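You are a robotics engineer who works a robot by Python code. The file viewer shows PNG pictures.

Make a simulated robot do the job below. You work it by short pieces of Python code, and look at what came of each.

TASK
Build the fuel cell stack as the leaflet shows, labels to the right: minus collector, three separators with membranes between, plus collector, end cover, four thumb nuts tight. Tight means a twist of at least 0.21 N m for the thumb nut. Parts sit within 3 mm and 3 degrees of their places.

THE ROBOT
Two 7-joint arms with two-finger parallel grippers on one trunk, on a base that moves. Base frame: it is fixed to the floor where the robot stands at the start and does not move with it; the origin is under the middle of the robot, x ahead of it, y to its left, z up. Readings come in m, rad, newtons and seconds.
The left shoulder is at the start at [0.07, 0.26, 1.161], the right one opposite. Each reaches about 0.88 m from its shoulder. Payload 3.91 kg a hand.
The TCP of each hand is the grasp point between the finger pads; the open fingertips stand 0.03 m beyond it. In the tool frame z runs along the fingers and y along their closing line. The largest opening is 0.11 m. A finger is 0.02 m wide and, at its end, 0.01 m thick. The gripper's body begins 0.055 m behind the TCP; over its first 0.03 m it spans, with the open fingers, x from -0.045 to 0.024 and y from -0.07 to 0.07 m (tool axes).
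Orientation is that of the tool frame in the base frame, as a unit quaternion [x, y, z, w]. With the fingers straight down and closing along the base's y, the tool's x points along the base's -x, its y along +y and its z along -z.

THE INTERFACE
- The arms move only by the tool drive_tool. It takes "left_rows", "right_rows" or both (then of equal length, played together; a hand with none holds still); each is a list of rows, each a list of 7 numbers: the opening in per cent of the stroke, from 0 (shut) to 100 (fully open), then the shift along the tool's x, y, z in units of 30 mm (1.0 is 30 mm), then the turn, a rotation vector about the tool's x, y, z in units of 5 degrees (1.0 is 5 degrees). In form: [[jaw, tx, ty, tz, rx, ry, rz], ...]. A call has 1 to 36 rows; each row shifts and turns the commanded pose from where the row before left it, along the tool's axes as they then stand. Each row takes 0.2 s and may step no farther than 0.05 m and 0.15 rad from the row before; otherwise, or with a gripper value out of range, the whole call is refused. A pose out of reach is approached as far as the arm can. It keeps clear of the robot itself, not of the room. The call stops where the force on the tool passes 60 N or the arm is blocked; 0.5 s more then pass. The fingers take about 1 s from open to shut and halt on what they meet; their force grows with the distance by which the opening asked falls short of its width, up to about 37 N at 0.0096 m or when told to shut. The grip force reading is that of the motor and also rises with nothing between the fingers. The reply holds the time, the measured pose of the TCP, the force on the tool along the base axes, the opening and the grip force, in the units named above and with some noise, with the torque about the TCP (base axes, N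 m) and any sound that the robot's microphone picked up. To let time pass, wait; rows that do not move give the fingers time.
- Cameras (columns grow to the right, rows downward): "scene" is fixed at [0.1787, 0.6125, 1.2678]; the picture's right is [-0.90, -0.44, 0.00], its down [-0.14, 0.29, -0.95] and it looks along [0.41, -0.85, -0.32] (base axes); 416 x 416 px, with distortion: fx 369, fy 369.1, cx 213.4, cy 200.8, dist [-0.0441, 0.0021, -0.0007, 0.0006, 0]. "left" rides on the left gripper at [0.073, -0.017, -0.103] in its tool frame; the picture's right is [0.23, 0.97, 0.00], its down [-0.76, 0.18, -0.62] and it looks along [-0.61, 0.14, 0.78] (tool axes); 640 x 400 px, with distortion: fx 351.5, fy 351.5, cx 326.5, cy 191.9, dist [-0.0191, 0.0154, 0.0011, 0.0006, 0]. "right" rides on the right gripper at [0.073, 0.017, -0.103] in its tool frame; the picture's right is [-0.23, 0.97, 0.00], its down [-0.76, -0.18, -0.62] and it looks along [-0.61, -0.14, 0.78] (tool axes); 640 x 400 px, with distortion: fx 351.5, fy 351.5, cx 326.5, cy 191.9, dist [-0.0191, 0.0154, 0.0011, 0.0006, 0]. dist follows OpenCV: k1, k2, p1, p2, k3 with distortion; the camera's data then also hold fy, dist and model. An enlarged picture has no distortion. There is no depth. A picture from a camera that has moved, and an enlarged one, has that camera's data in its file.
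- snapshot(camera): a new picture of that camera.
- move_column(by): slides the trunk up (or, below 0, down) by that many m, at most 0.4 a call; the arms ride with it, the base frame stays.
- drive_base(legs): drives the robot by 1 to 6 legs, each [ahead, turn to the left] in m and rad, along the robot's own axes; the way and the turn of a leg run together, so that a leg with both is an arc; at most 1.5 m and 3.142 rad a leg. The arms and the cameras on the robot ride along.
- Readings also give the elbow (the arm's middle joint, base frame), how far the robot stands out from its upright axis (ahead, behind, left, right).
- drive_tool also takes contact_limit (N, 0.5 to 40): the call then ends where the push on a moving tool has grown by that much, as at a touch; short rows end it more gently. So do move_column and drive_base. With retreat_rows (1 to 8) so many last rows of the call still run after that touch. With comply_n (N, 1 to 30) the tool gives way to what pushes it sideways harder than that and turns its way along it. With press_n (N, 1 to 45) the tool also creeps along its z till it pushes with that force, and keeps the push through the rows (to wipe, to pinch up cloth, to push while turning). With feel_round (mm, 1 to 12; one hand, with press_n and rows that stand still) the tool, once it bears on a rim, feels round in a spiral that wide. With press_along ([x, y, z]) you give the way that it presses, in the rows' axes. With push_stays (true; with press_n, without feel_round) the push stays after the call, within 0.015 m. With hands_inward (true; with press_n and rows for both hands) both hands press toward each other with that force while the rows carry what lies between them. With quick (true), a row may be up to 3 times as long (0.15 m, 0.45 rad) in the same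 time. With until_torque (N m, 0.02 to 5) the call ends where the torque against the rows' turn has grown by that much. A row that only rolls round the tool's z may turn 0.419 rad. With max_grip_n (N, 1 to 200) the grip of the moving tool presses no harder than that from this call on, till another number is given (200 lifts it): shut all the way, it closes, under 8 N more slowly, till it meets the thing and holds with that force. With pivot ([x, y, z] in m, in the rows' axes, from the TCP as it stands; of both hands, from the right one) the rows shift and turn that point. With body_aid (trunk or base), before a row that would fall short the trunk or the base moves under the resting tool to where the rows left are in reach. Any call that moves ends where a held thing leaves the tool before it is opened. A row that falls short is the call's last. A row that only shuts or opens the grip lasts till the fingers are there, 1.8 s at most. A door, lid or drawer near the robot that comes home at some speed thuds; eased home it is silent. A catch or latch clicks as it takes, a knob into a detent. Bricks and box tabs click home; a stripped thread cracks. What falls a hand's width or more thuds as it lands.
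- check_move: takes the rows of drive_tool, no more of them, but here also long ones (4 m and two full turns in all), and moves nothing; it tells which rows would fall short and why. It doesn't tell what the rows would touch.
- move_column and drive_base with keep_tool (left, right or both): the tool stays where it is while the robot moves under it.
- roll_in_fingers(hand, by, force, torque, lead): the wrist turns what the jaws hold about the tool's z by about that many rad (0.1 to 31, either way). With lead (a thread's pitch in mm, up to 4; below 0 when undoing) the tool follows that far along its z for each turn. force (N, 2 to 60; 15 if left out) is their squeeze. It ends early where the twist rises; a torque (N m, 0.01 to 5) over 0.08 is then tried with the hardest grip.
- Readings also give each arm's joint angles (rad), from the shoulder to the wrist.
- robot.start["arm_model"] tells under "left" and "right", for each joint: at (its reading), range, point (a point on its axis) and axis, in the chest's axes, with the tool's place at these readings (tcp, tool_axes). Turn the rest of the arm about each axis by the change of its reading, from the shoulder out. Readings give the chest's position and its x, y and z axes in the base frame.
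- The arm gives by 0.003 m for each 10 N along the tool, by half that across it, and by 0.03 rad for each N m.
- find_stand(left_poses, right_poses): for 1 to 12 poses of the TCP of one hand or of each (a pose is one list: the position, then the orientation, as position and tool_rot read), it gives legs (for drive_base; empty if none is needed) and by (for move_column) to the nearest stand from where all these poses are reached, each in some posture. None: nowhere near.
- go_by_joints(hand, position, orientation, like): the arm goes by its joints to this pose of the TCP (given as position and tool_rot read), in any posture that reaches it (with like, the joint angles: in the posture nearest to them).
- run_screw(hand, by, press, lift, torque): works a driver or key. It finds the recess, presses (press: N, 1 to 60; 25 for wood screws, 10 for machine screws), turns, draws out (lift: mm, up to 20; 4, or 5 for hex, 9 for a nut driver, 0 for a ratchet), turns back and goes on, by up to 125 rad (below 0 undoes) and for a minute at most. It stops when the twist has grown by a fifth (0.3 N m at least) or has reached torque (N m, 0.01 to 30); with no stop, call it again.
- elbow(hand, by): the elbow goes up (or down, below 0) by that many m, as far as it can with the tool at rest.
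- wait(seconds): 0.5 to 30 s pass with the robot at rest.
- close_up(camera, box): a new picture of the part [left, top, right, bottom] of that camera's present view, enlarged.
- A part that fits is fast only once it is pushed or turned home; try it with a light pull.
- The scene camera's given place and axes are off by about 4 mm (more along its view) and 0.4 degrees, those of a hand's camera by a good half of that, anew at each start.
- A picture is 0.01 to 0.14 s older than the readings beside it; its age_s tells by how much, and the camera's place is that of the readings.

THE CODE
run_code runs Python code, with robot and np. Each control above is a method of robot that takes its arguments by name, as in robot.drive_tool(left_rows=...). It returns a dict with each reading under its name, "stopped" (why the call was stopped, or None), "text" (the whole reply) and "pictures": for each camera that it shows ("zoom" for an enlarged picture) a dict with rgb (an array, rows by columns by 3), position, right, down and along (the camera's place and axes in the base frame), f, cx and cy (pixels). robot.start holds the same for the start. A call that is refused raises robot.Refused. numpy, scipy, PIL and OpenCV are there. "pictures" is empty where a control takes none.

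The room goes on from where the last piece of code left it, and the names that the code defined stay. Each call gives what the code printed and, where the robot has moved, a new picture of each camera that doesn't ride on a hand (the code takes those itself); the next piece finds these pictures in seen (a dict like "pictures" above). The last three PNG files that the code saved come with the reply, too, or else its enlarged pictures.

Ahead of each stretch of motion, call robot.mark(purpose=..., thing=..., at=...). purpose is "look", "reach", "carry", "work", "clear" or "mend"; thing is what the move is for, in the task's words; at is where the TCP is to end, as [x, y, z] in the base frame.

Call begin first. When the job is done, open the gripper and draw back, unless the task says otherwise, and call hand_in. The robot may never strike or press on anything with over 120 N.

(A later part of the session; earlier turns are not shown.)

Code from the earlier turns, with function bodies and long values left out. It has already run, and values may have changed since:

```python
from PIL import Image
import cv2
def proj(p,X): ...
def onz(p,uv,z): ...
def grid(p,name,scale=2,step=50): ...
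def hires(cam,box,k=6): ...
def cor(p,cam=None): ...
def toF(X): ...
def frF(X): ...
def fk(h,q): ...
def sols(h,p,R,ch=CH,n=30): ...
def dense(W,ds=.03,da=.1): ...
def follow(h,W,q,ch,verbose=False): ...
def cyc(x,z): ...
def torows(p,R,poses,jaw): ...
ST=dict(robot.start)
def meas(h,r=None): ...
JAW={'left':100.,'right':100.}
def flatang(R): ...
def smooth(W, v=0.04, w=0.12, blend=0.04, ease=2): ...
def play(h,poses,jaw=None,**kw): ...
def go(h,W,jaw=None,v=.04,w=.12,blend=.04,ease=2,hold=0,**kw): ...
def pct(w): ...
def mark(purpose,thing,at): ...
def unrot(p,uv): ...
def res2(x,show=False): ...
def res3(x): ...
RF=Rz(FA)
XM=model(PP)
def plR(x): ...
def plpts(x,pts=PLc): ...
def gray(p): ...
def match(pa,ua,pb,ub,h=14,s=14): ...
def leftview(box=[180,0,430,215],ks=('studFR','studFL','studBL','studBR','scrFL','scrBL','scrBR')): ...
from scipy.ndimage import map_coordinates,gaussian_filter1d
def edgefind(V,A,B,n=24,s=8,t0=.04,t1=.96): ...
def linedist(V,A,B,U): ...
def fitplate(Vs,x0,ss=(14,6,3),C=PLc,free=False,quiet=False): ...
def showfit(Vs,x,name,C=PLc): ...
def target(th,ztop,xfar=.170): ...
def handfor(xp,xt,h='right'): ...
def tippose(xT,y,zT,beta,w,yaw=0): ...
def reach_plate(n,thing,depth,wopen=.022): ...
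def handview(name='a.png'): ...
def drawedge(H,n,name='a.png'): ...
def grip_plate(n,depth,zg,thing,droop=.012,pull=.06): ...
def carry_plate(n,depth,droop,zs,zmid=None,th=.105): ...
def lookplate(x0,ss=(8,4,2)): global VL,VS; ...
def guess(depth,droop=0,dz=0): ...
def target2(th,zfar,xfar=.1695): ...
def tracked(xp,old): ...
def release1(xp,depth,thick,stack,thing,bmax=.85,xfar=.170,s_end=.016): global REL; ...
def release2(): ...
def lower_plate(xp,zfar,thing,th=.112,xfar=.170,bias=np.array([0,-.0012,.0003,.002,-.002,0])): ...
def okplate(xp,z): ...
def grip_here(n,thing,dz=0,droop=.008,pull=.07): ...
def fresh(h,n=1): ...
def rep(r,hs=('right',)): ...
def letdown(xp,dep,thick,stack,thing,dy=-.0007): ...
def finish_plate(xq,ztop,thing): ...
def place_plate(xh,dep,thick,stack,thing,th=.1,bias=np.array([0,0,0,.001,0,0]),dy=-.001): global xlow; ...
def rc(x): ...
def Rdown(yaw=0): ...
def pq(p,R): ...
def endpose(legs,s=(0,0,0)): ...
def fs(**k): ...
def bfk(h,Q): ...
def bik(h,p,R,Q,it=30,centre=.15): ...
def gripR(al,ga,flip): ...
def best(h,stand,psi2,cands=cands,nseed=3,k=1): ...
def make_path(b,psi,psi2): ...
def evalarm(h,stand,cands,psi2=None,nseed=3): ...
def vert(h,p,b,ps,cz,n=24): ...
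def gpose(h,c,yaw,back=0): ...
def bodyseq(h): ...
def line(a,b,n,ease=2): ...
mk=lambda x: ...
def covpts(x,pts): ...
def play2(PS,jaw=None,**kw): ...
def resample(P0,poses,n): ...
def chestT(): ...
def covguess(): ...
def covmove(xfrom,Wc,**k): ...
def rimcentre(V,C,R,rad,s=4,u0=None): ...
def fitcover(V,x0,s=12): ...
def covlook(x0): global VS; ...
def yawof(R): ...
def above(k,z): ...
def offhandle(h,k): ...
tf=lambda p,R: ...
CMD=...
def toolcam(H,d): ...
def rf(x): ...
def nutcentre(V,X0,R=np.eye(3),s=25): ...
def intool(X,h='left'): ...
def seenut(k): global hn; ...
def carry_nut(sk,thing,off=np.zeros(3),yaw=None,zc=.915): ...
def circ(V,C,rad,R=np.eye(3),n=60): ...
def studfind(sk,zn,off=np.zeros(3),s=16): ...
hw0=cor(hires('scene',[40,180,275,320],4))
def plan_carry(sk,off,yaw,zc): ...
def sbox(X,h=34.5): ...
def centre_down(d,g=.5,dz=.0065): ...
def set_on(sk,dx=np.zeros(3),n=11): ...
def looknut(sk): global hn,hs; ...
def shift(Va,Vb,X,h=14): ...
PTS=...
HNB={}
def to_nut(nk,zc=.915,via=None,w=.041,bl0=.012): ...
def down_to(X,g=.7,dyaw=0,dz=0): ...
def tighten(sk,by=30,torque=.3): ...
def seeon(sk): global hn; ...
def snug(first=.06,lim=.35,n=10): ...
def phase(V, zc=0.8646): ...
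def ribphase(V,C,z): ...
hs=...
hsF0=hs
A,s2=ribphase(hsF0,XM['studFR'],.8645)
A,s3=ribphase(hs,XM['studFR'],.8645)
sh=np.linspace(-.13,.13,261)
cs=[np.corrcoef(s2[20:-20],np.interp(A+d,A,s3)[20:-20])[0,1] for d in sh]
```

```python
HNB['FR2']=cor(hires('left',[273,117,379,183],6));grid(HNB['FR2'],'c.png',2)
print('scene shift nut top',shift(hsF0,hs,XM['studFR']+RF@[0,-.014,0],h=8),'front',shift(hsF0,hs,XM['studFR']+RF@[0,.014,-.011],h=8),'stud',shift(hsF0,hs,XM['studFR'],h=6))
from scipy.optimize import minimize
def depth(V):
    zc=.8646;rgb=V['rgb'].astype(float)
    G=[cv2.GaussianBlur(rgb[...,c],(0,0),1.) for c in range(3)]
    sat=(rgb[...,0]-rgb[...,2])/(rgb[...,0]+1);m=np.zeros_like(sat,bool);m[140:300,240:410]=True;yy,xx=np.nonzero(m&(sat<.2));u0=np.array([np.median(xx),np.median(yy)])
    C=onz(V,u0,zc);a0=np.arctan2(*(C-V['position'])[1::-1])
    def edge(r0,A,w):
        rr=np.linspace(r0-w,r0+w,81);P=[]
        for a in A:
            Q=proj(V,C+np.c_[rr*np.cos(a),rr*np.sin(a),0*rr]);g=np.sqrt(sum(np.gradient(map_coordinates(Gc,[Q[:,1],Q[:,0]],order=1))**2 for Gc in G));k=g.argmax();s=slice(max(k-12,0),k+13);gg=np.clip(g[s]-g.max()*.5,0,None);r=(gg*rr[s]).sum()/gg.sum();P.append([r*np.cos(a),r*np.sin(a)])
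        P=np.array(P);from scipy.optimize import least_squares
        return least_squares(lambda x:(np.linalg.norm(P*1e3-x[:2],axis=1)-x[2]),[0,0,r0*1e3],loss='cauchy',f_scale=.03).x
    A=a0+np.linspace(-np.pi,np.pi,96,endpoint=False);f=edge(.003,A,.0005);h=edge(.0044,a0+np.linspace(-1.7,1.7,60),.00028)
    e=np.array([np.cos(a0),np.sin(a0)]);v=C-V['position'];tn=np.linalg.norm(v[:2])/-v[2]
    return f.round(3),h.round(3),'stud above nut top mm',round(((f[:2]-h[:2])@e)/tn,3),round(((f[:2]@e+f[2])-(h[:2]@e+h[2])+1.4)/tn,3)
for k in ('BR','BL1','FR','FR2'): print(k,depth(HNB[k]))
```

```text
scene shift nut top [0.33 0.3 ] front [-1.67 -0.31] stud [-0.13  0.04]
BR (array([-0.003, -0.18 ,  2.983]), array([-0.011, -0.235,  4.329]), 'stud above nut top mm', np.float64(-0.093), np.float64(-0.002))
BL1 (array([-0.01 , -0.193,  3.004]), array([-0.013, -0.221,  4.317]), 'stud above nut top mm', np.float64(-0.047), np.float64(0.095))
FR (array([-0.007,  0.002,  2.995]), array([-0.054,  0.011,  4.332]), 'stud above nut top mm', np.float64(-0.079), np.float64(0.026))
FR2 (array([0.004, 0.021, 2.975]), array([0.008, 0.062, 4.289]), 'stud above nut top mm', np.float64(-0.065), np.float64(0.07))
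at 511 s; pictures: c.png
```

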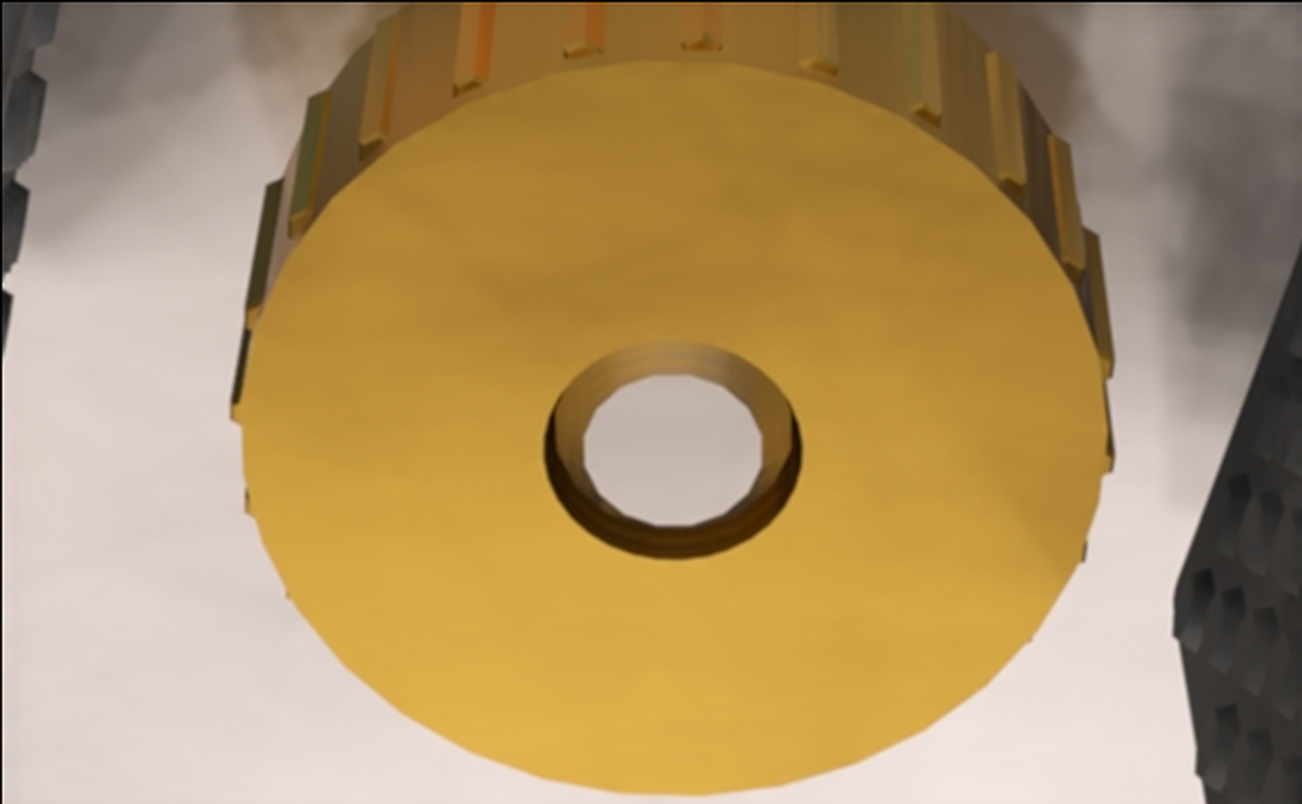

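```python
hsF1=hs
r=robot.drive_tool(left_rows=[[0,0,0,0,0,0,0]],max_grip_n=200);JAW['left']=0;rep(r,('left',));y0=yawof(meas('left')[1])[0];CMD['left']=meas('left')
hA=cor(hires('left',[240,50,400,190],4))
r=robot.drive_tool(left_rows=[[0,0,0,0,0,0,np.degrees(.03)/5]]*20,until_torque=.4);print('\n'.join(r['text'].split('\n')[-3:]));rep(r,('left',));print('turned',y0-yawof(meas('left')[1])[0])
looknut('studFR');grid(hA,'c.png',1.5)
```

```text
t 512.2 stopped: None {'left_mean force': [-1.34, 0.54, 0.25], 'right_mean force': [-0.37, 0.06, 0.12], "left joints allow a turn about the tool's z of": [1.222, -4.887]}
left F [-0.1309 -0.1575  0.8825] rd [-0.     -0.0009  0.0011] err [-0.0014  0.0021  0.0009] [ 0.001  0.005 -0.002] f [-2.7, 0.9, 0.1] m [0.02, -0.01, 0.0] w 0.0275 37.0 q [1.073, 0.185, -1.88, 1.868, -1.342, -0.595, -1.871]
chest position: [0.2418, -0.3371, 1.3887]
chest axes: [[0.9998, 0.0173, -0.0002], [-0.0173, 0.9998, 0.0001], [0.0002, -0.0001, 1.0]]
stopped in row 9 (left hand): the torque grew by the amount asked; the commanded pose is now the measured one
t 516.5 stopped: stopped in row 9 (left hand): the torque grew by the amount asked; the commanded pose is now the measured one {"left joints allow a turn about the tool's z of": [1.047, -5.061], 'stopped in row 9 (left hand)': 'the torque grew by the amount asked; the commanded pose is now the measured one'}
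left F [-0.1312 -0.1593  0.8818] rd [ 0.0006  0.0017 -0.0001] err [-0.0003 -0.0018 -0.0007] [ 0.002  0.002 -0.246] f [-1.5, 1.3, -0.2] m [0.01, 0.08, -0.04] w 0.0274 37.4 q [1.171, 0.141, -2.032, 1.883, -1.203, -0.543, -2.075]
turned 0.24605890146896292
at 516 s; pictures: scene, b.png, a.png, c.png
```

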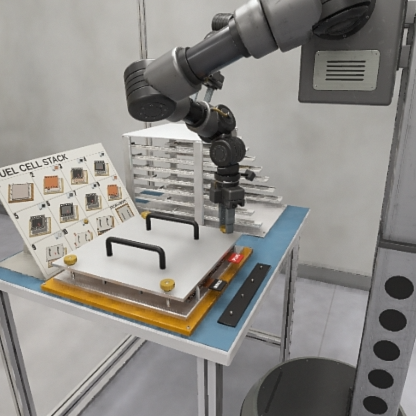

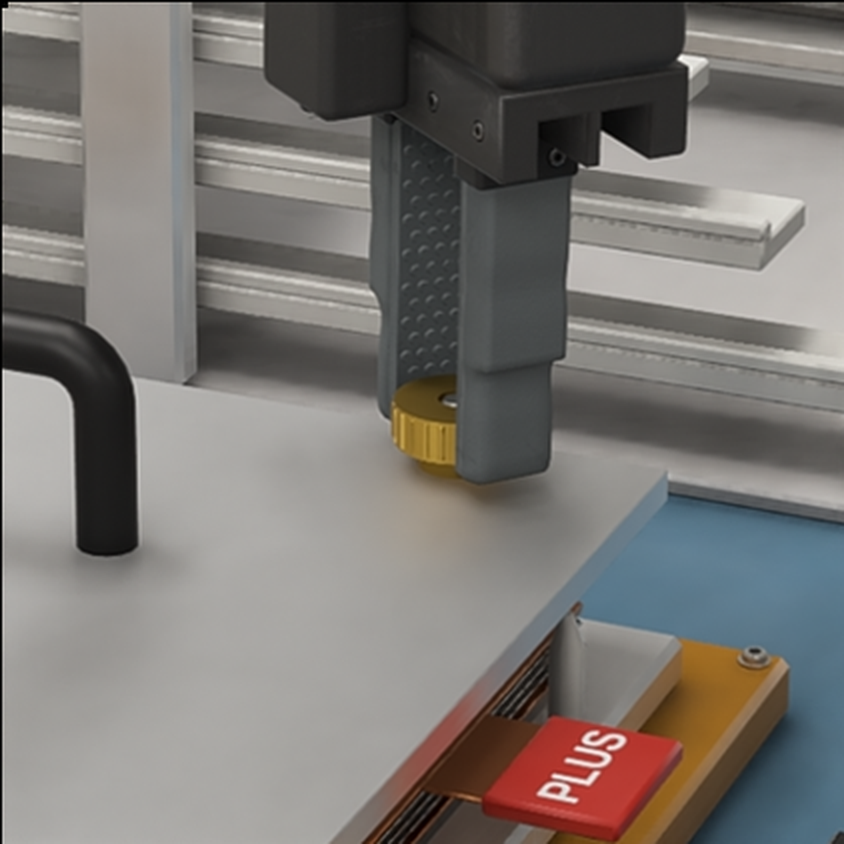

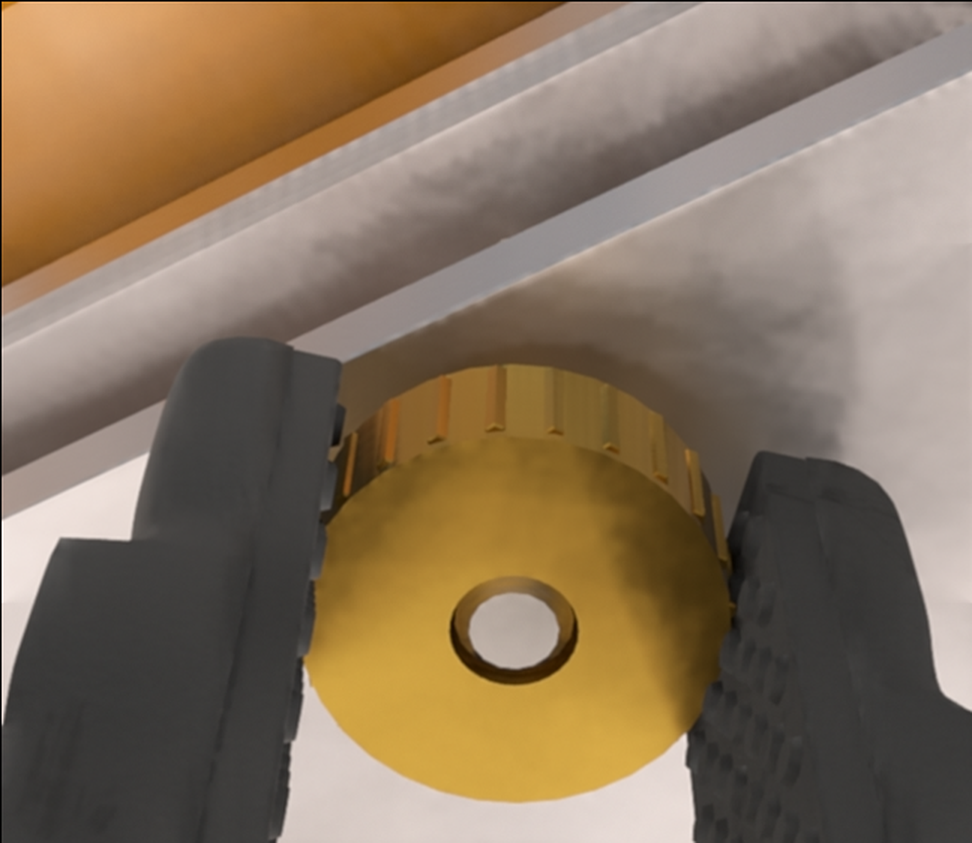

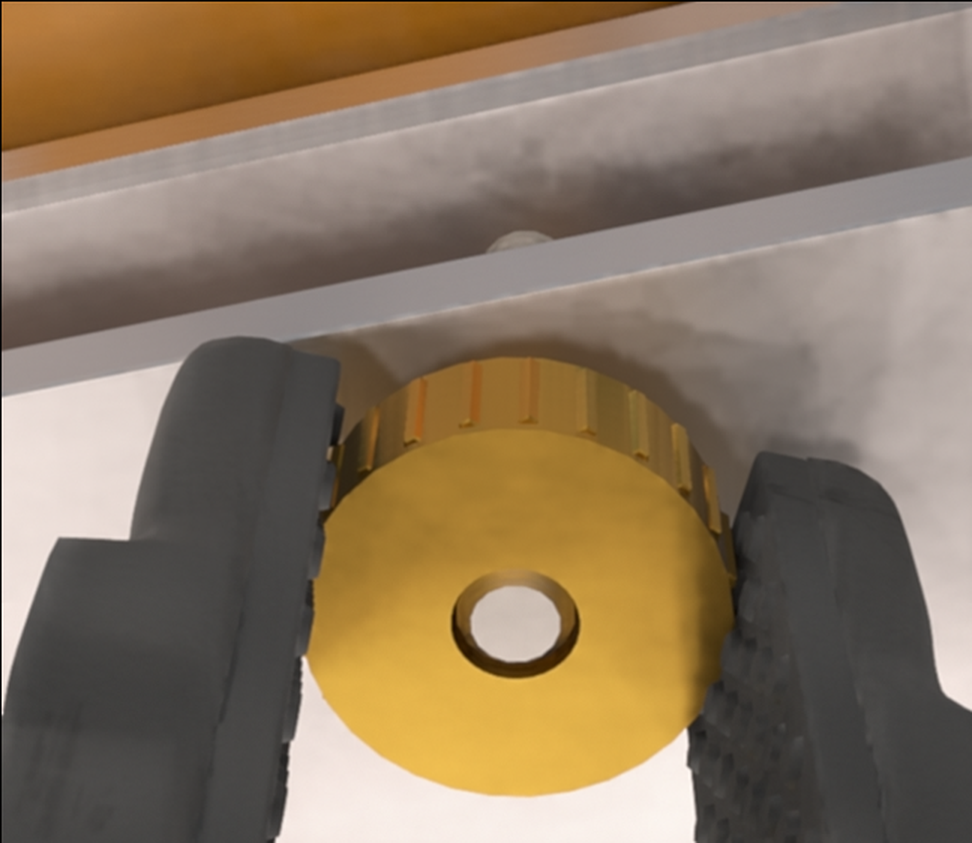

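```python
p,R=meas('left');mark('clear','thumb nut',[p[0],p[1],.912])
r=robot.drive_tool(left_rows=[[pct(.042),0,0,0,0,0,0]]);JAW['left']=pct(.042);rep(r,('left',))
CMD['left']=meas('left');p,R=CMD['left'];yw=yawof(R)[0];Rn=Rdown(yw);R2=Rdown(np.radians(115))
T=frF([.1297,-.1575,.8835])
W=[(np.array([p[0],p[1],.915]),Rn),(np.array([T[0],T[1],.915]),R2),(np.array([T[0],T[1],.904]),R2)]
poses=smooth([CMD['left']]+W,v=.03,blend=[.012,.012]);t=robot.check_move(left_rows=torows(*CMD['left'],poses,JAW['left'])+[[40,0,0,.7,0,0,0],[40,0,0,0,0,0,4],[40,0,0,0,0,0,1]])['text'];print(len(poses),t)
for q in poses: print(toF(q[0]),round(np.degrees(yawof(q[1])[0])))
assert t.startswith('every')
hsBR0=cor(hires('scene',sbox(XM['studBR']),6))
mark('reach','thumb nut',T)
r=play('left',poses+[poses[-1]])
XF=seeon('studBR')
```

```text
t 517.0 stopped: None {'left_mean force': [0.05, 0.2, 0.13], 'right_mean force': [0.14, -0.05, -0.31], "left joints allow a turn about the tool's z of": [1.047, -5.061]}
left F [-0.1316 -0.159   0.8815] rd [0.0016 0.001  0.0002] err [-0.0007 -0.0015 -0.001 ] [ 0.004  0.002 -0.239] f [-0.4, -0.2, 0.1] m [0.01, -0.02, -0.01] w 0.0422 0.1 q [1.171, 0.141, -2.03, 1.881, -1.204, -0.541, -2.068]
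13 every row is in reach
[-0.1316 -0.159   0.8913] 51
[-0.1304 -0.159   0.9096] 51
[-0.1079 -0.1589  0.915 ] 57
[-0.0803 -0.1587  0.915 ] 64
[-0.0528 -0.1586  0.915 ] 70
[-0.0253 -0.1584  0.915 ] 77
[ 0.0023 -0.1583  0.915 ] 84
[ 0.0298 -0.1581  0.915 ] 91
[ 0.0574 -0.1579  0.915 ] 97
[ 0.0849 -0.1578  0.915 ] 104
[ 0.1124 -0.1576  0.915 ] 111
[ 0.1289 -0.1575  0.913 ] 115
[ 0.1297 -0.1575  0.904 ] 115
t 520.3 stopped: None {"left joints allow a turn about the tool's z of": [1.571, -6.283]}
left F [ 0.1299 -0.16    0.9082] rd [-0.     -0.0002 -0.0004] err [ 0.0003 -0.0024  0.0042] [-0.002  0.001 -0.002] f [0.0, -0.8, -0.2] m [-0.02, 0.03, -0.05] w 0.0422 0.1 q [1.264, 0.01, -1.827, 0.827, -1.173, -0.054, -1.845]
[ 0.1298 -0.1574  0.8645] in tool [-0.0024 -0.0011  0.0437]
at 520 s; pictures: scene, a.png
```

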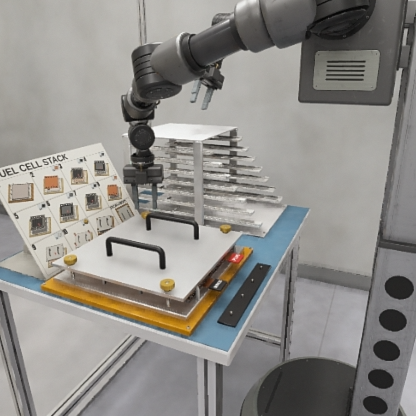

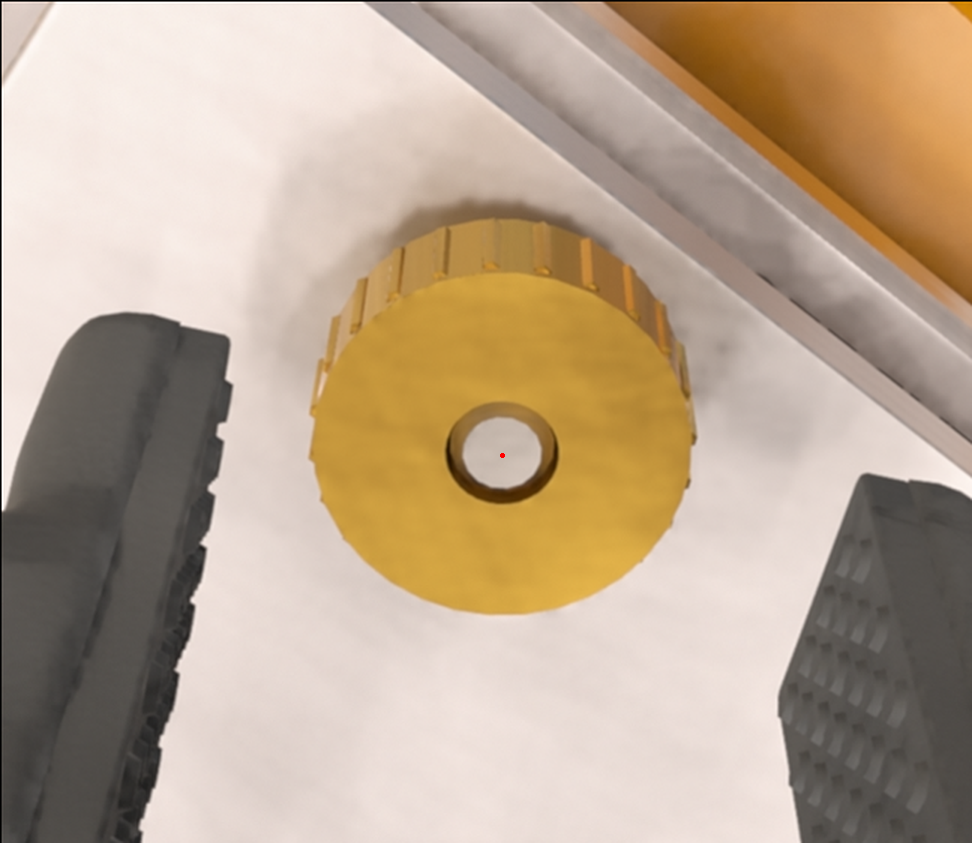

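```python
pc,Rc=CMD['left'];T=pc+RF@np.array([0,.001,-.0228])
r=play('left',[(pc+(T-pc)*b,Rc) for b in (.3,.75,1,1)])
XF=seeon('studBR');e=intool(XF)
assert np.linalg.norm(e[:2])<.002 and .016<e[2]<.0215
r=play('left',[CMD['left']],0);y0=yawof(meas('left')[1])[0];m0=ST['left_moment'][2]
hA=cor(hires('left',[240,50,400,190],4))
mark('work','thumb nut',meas('left')[0])
r=robot.drive_tool(left_rows=[[0,0,0,0,0,0,np.degrees(.03)/5]]*22,until_torque=.4);print('\n'.join(r['text'].split('\n')[-2:]));rep(r,('left',));print('turned',y0-yawof(meas('left')[1])[0])
looknut('studBR');grid(hA,'c.png',1.5)
```

```text
t 521.5 stopped: None {"left joints allow a turn about the tool's z of": [1.571, -6.283]}
left F [ 0.1293 -0.1566  0.8836] rd [-0.0008 -0.0008  0.0001] err [-0.0004 -0.0001  0.0024] [-0.003  0.001 -0.005] f [0.1, 0.4, -0.5] m [0.01, 0.0, 0.0] w 0.0422 0.1 q [1.223, -0.016, -1.859, 0.744, -1.127, -0.037, -1.89]
[ 0.1306 -0.1565  0.8645] in tool [ 0.0004 -0.0013  0.0191]
t 522.2 stopped: None {'left_mean force': [1.06, 0.26, 0.41], 'right_mean force': [0.24, -0.05, -0.36], "left joints allow a turn about the tool's z of": [1.571, -6.283]}
left F [ 0.1301 -0.1576  0.8826] rd [-0.0004  0.0009  0.0015] err [ 0.0005 -0.0011  0.0014] [-0.002 -0.001 -0.003] f [2.0, 1.2, 0.0] m [0.0, -0.08, 0.01] w 0.0279 36.8 q [1.225, -0.017, -1.859, 0.742, -1.127, -0.035, -1.89]
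chest axes: [[0.9998, 0.0175, -0.0002], [-0.0175, 0.9998, 0.0001], [0.0002, -0.0001, 1.0]]
stopped in row 20 (left hand): the torque grew by the amount asked; the commanded pose is now the measured one
t 529.7 stopped: stopped in row 20 (left hand): the torque grew by the amount asked; the commanded pose is now the measured one {"left joints allow a turn about the tool's z of": [1.047, -6.283], 'stopped in row 20 (left hand)': 'the torque grew by the amount asked; the commanded pose is now the measured one'}
left F [ 0.1292 -0.1579  0.884 ] rd [0.0011 0.0008 0.0003] err [-0.0004 -0.0015  0.0028] [-0.006 -0.004 -0.55 ] f [0.0, -0.4, 0.2] m [-0.02, 0.02, -0.11] w 0.0276 36.6 q [1.271, -0.024, -2.018, 0.798, -1.04, 0.075, -2.328]
turned 0.5472008092138132
at 530 s; pictures: scene, b.png, a.png, c.png
```

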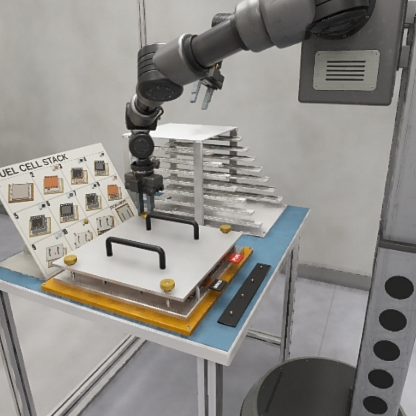

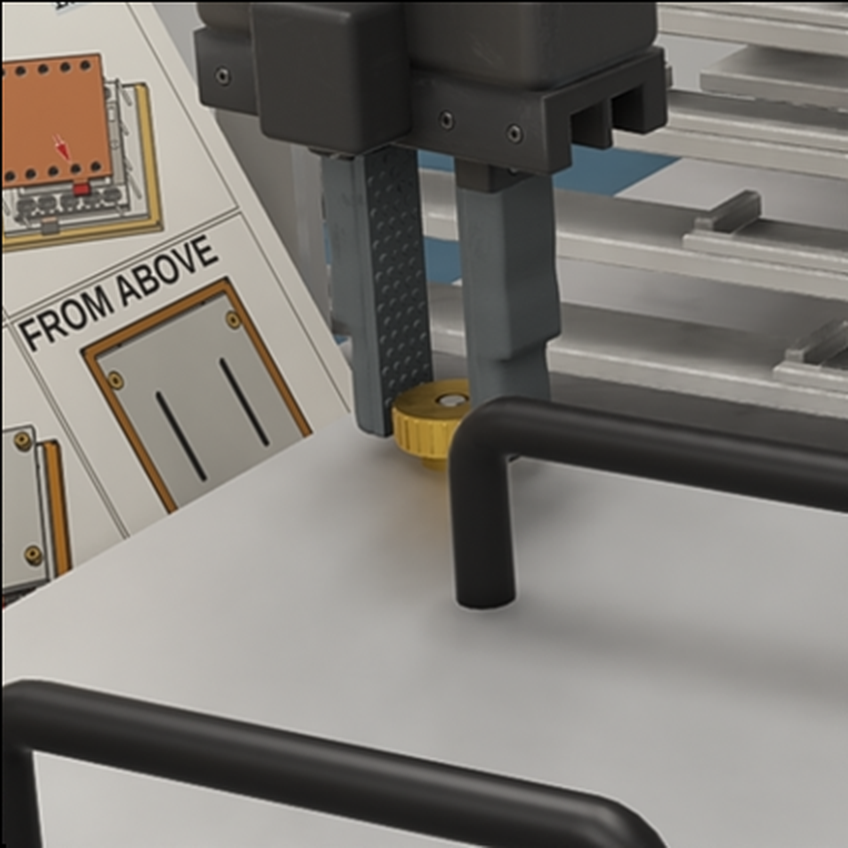

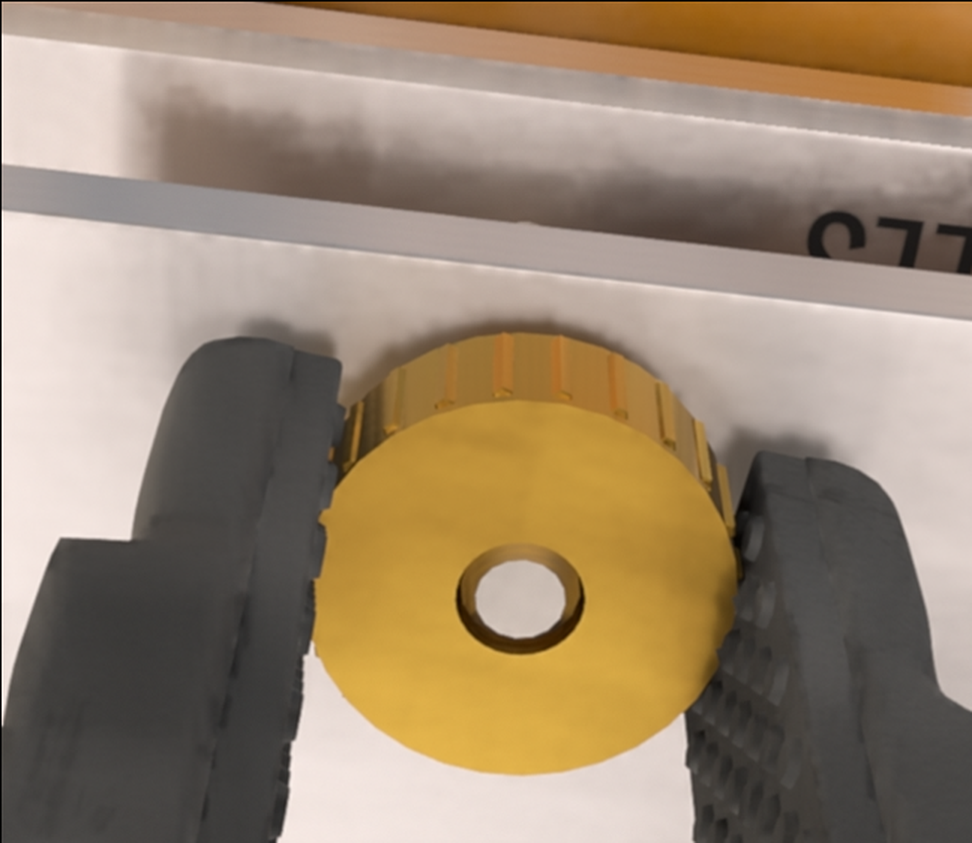

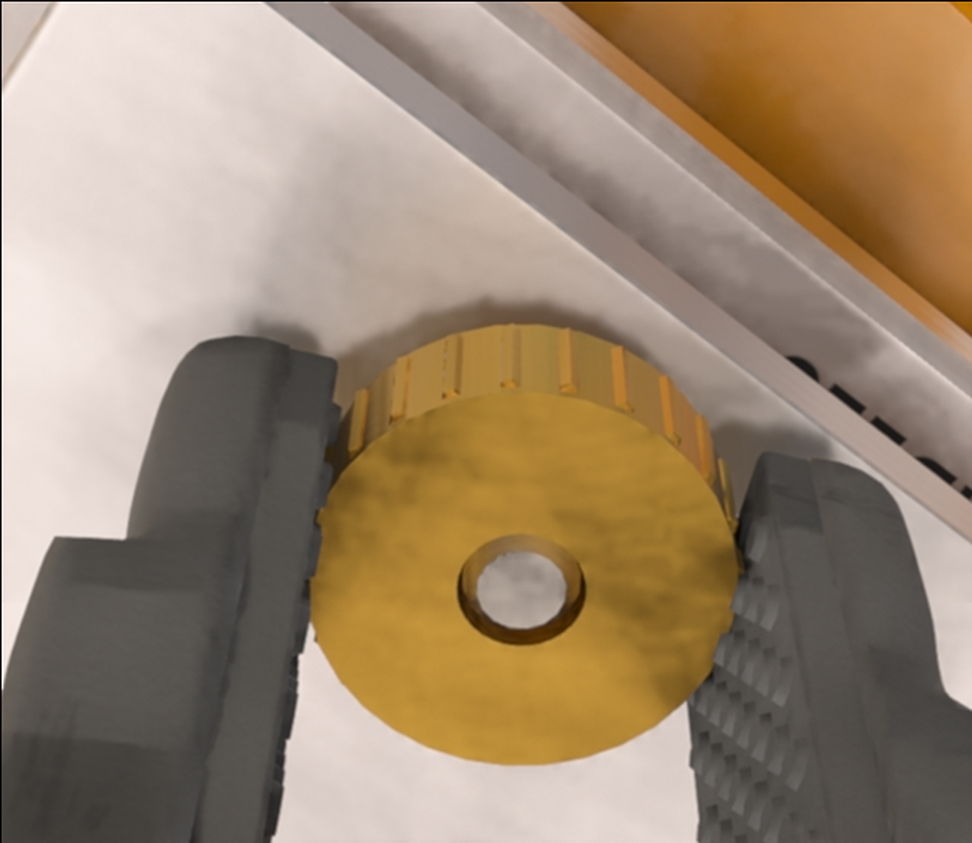

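```python
T=frF([.01,-.06,1.05]);mark('clear','thumb nut',T)
r=robot.drive_tool(left_rows=[[pct(.046),0,0,0,0,0,0]]);JAW['left']=pct(.046);rep(r,('left',))
CMD['left']=meas('left');p,R=CMD['left']
poses=smooth([CMD['left'],(np.array([p[0],p[1],.97]),R),(T,R)],v=.03,blend=.04);jaw=np.interp(np.arange(len(poses)),[2,len(poses)-2],[JAW['left'],70])
t=robot.check_move(left_rows=torows(*CMD['left'],poses,jaw))['text'];print(t);assert t.startswith('every')
r=play('left',poses,jaw)
hw4=cor(hires('scene',[40,180,275,320],4));grid(hw4,'a.png',1.5)
for k,u in PTS.items():
    X=onz(hw0,np.array(u)/1.5,.845);print(k,shift(hw0,hw4,X))
grid(cor(hires('scene',[185,240,260,310],6)),'b.png',2.5)
Image.fromarray(robot.snapshot(camera='left')['pictures']['left']['rgb']).resize((1280,800)).save('c.png')
```

```text
t 530.5 stopped: None {'left_mean force': [0.14, 0.21, 0.05], 'right_mean force': [-0.01, 0.17, -0.09], "left joints allow a turn about the tool's z of": [1.047, -6.283]}
left F [ 0.1304 -0.1569  0.8822] rd [ 0.0002 -0.0004  0.0019] err [ 0.0007 -0.0003  0.001 ] [-0.006 -0.005 -0.544] f [-0.2, -0.4, -0.1] m [-0.01, -0.01, 0.04] w 0.0463 0.1 q [1.271, -0.026, -2.018, 0.792, -1.042, 0.077, -2.325]
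every row is in reach
t 533.1 stopped: None {"left joints allow a turn about the tool's z of": [1.222, -4.712]}
left F [ 0.0096 -0.0607  1.0489] rd [-0.0013  0.001   0.0009] err [-0.0004 -0.0007 -0.0011] [ 0.001 -0.008 -0.001] f [-0.3, -1.3, 0.2] m [0.0, 0.01, 0.01] w 0.0775 0.1 q [1.609, 0.466, -1.915, 1.955, -1.246, -0.098, -1.766]
covFL [ 0.09 -0.34]
covBL [-0.01 -0.02]
covFR [-0.09  0.11]
hL [ 0.01 -0.13]
hR [ 0.06 -0.06]
scrFR [-0.02  0.  ]
scrBL [-0.02  0.  ]
plus [ 0.04 -0.15]
minus [0.   0.02]
at 533 s; pictures: scene, a.png, b.png, c.png
```

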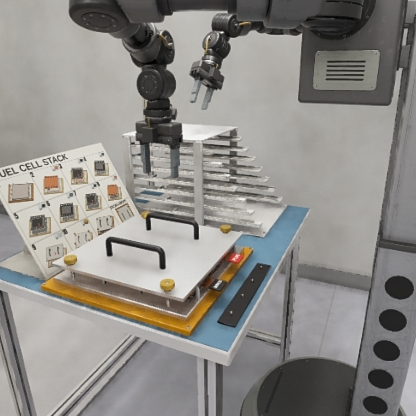

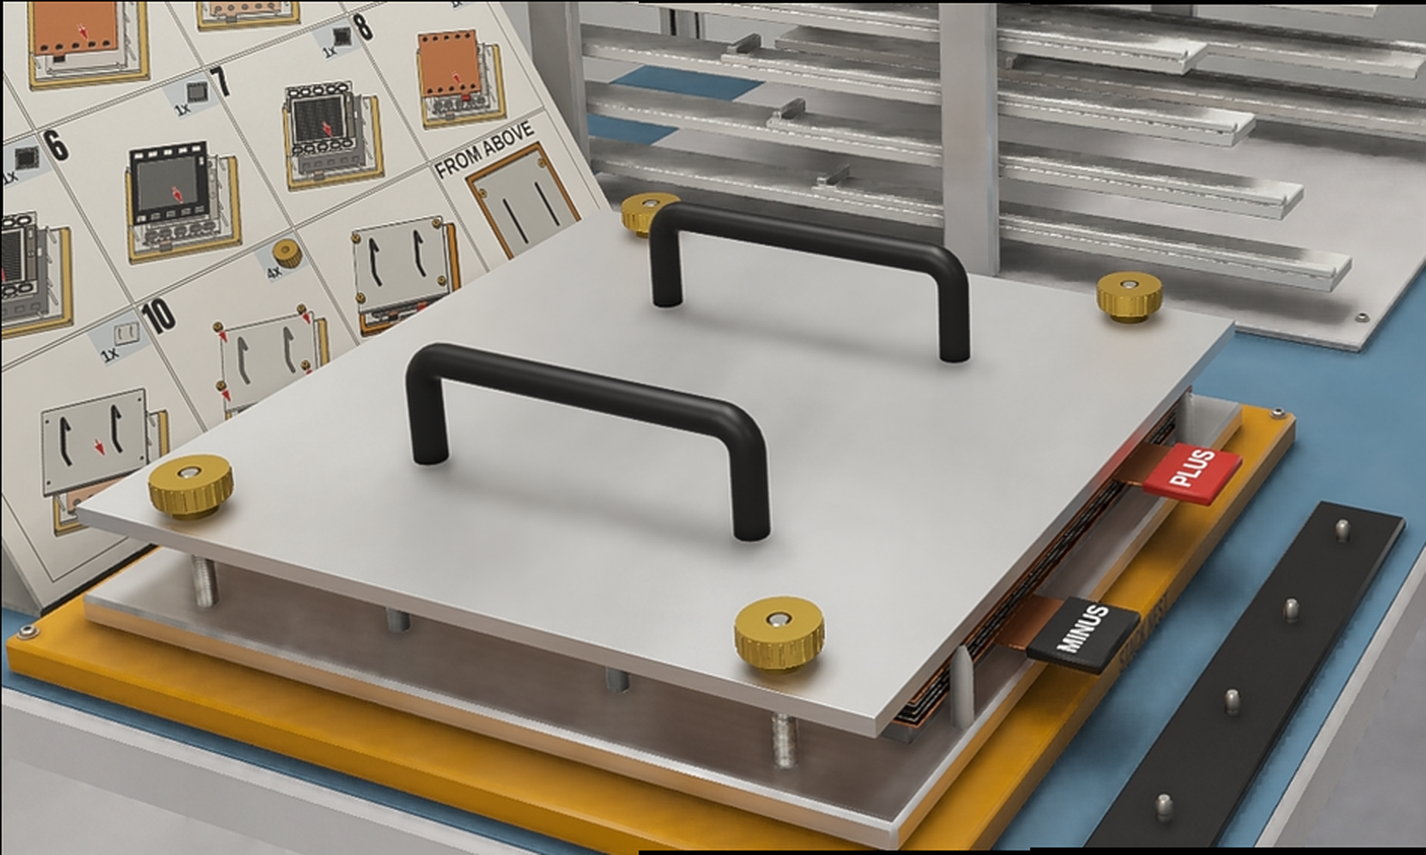

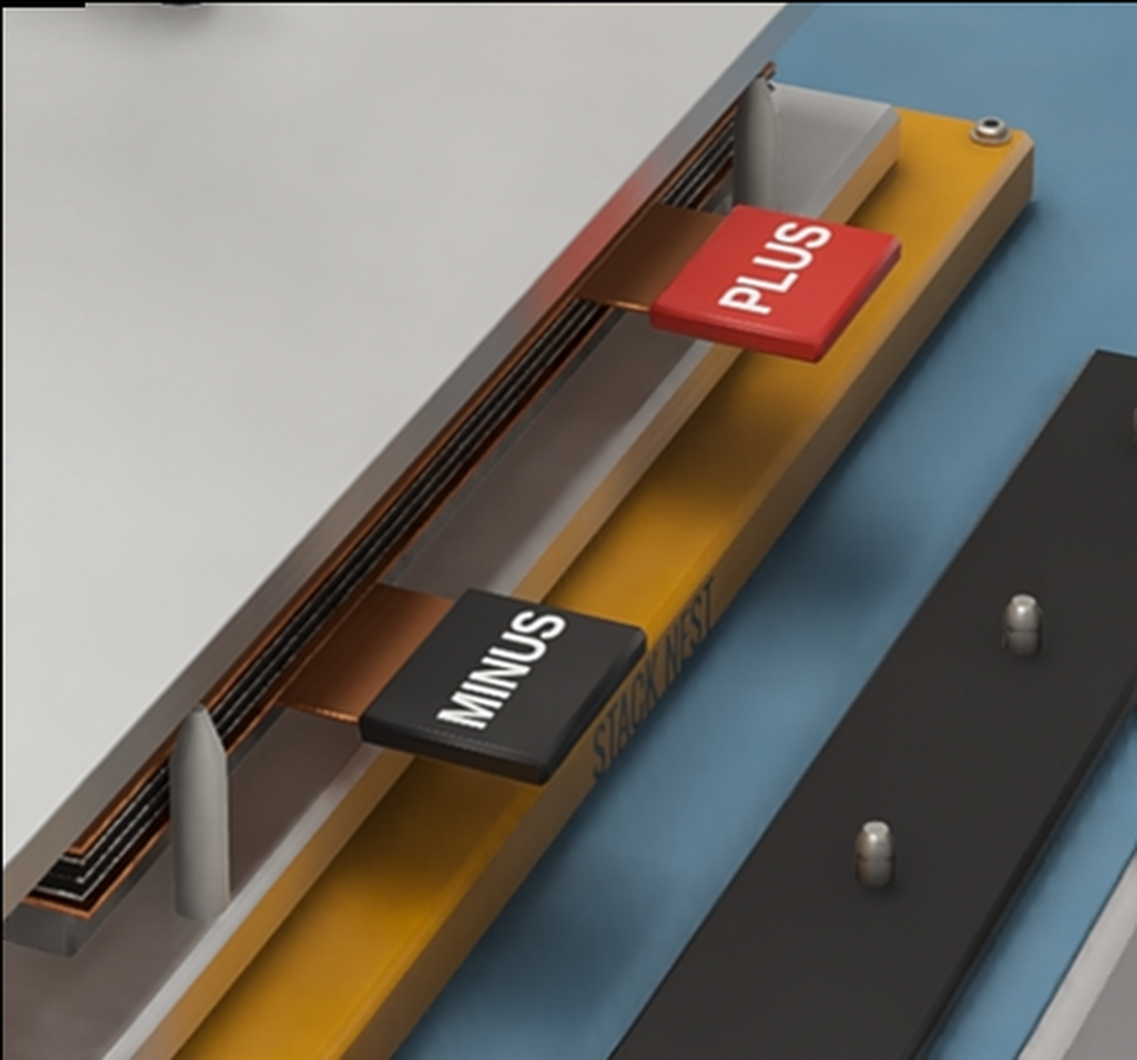

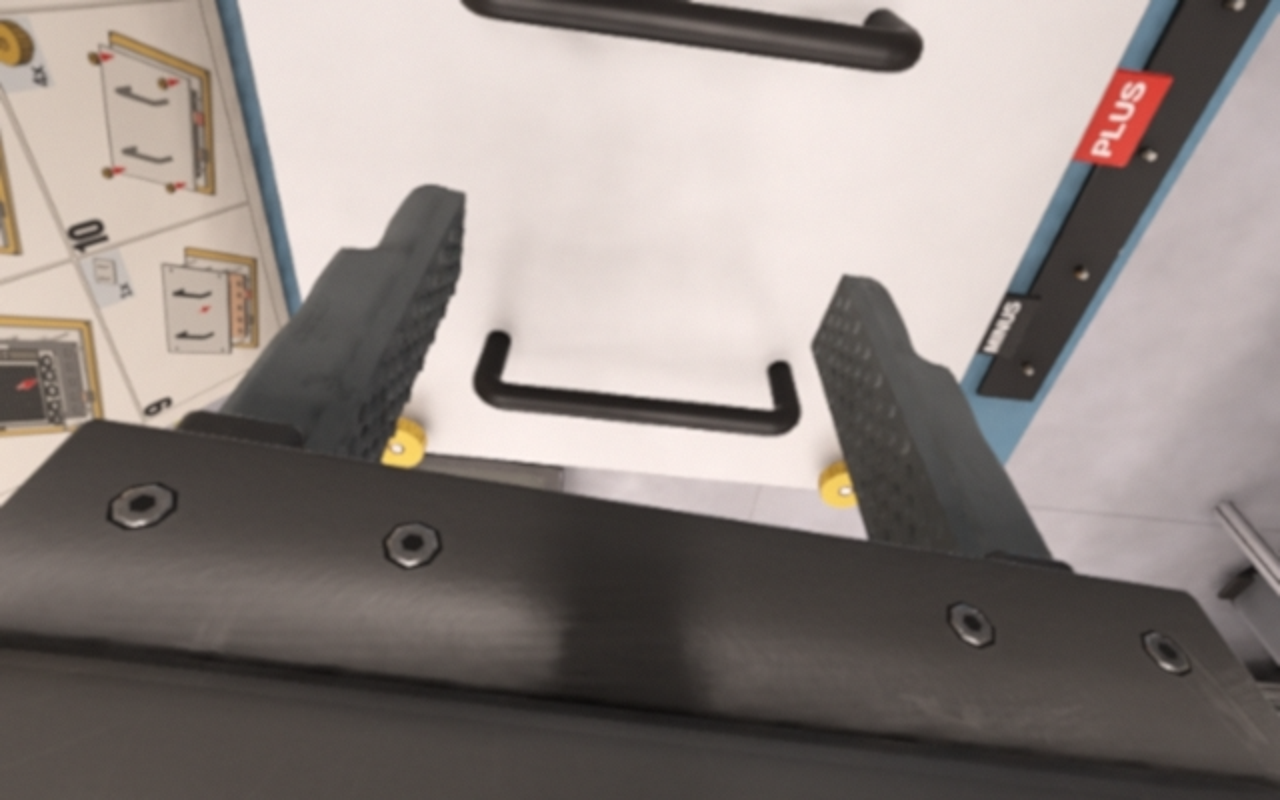

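Request:
hand_in()

```text
Handed in.
```

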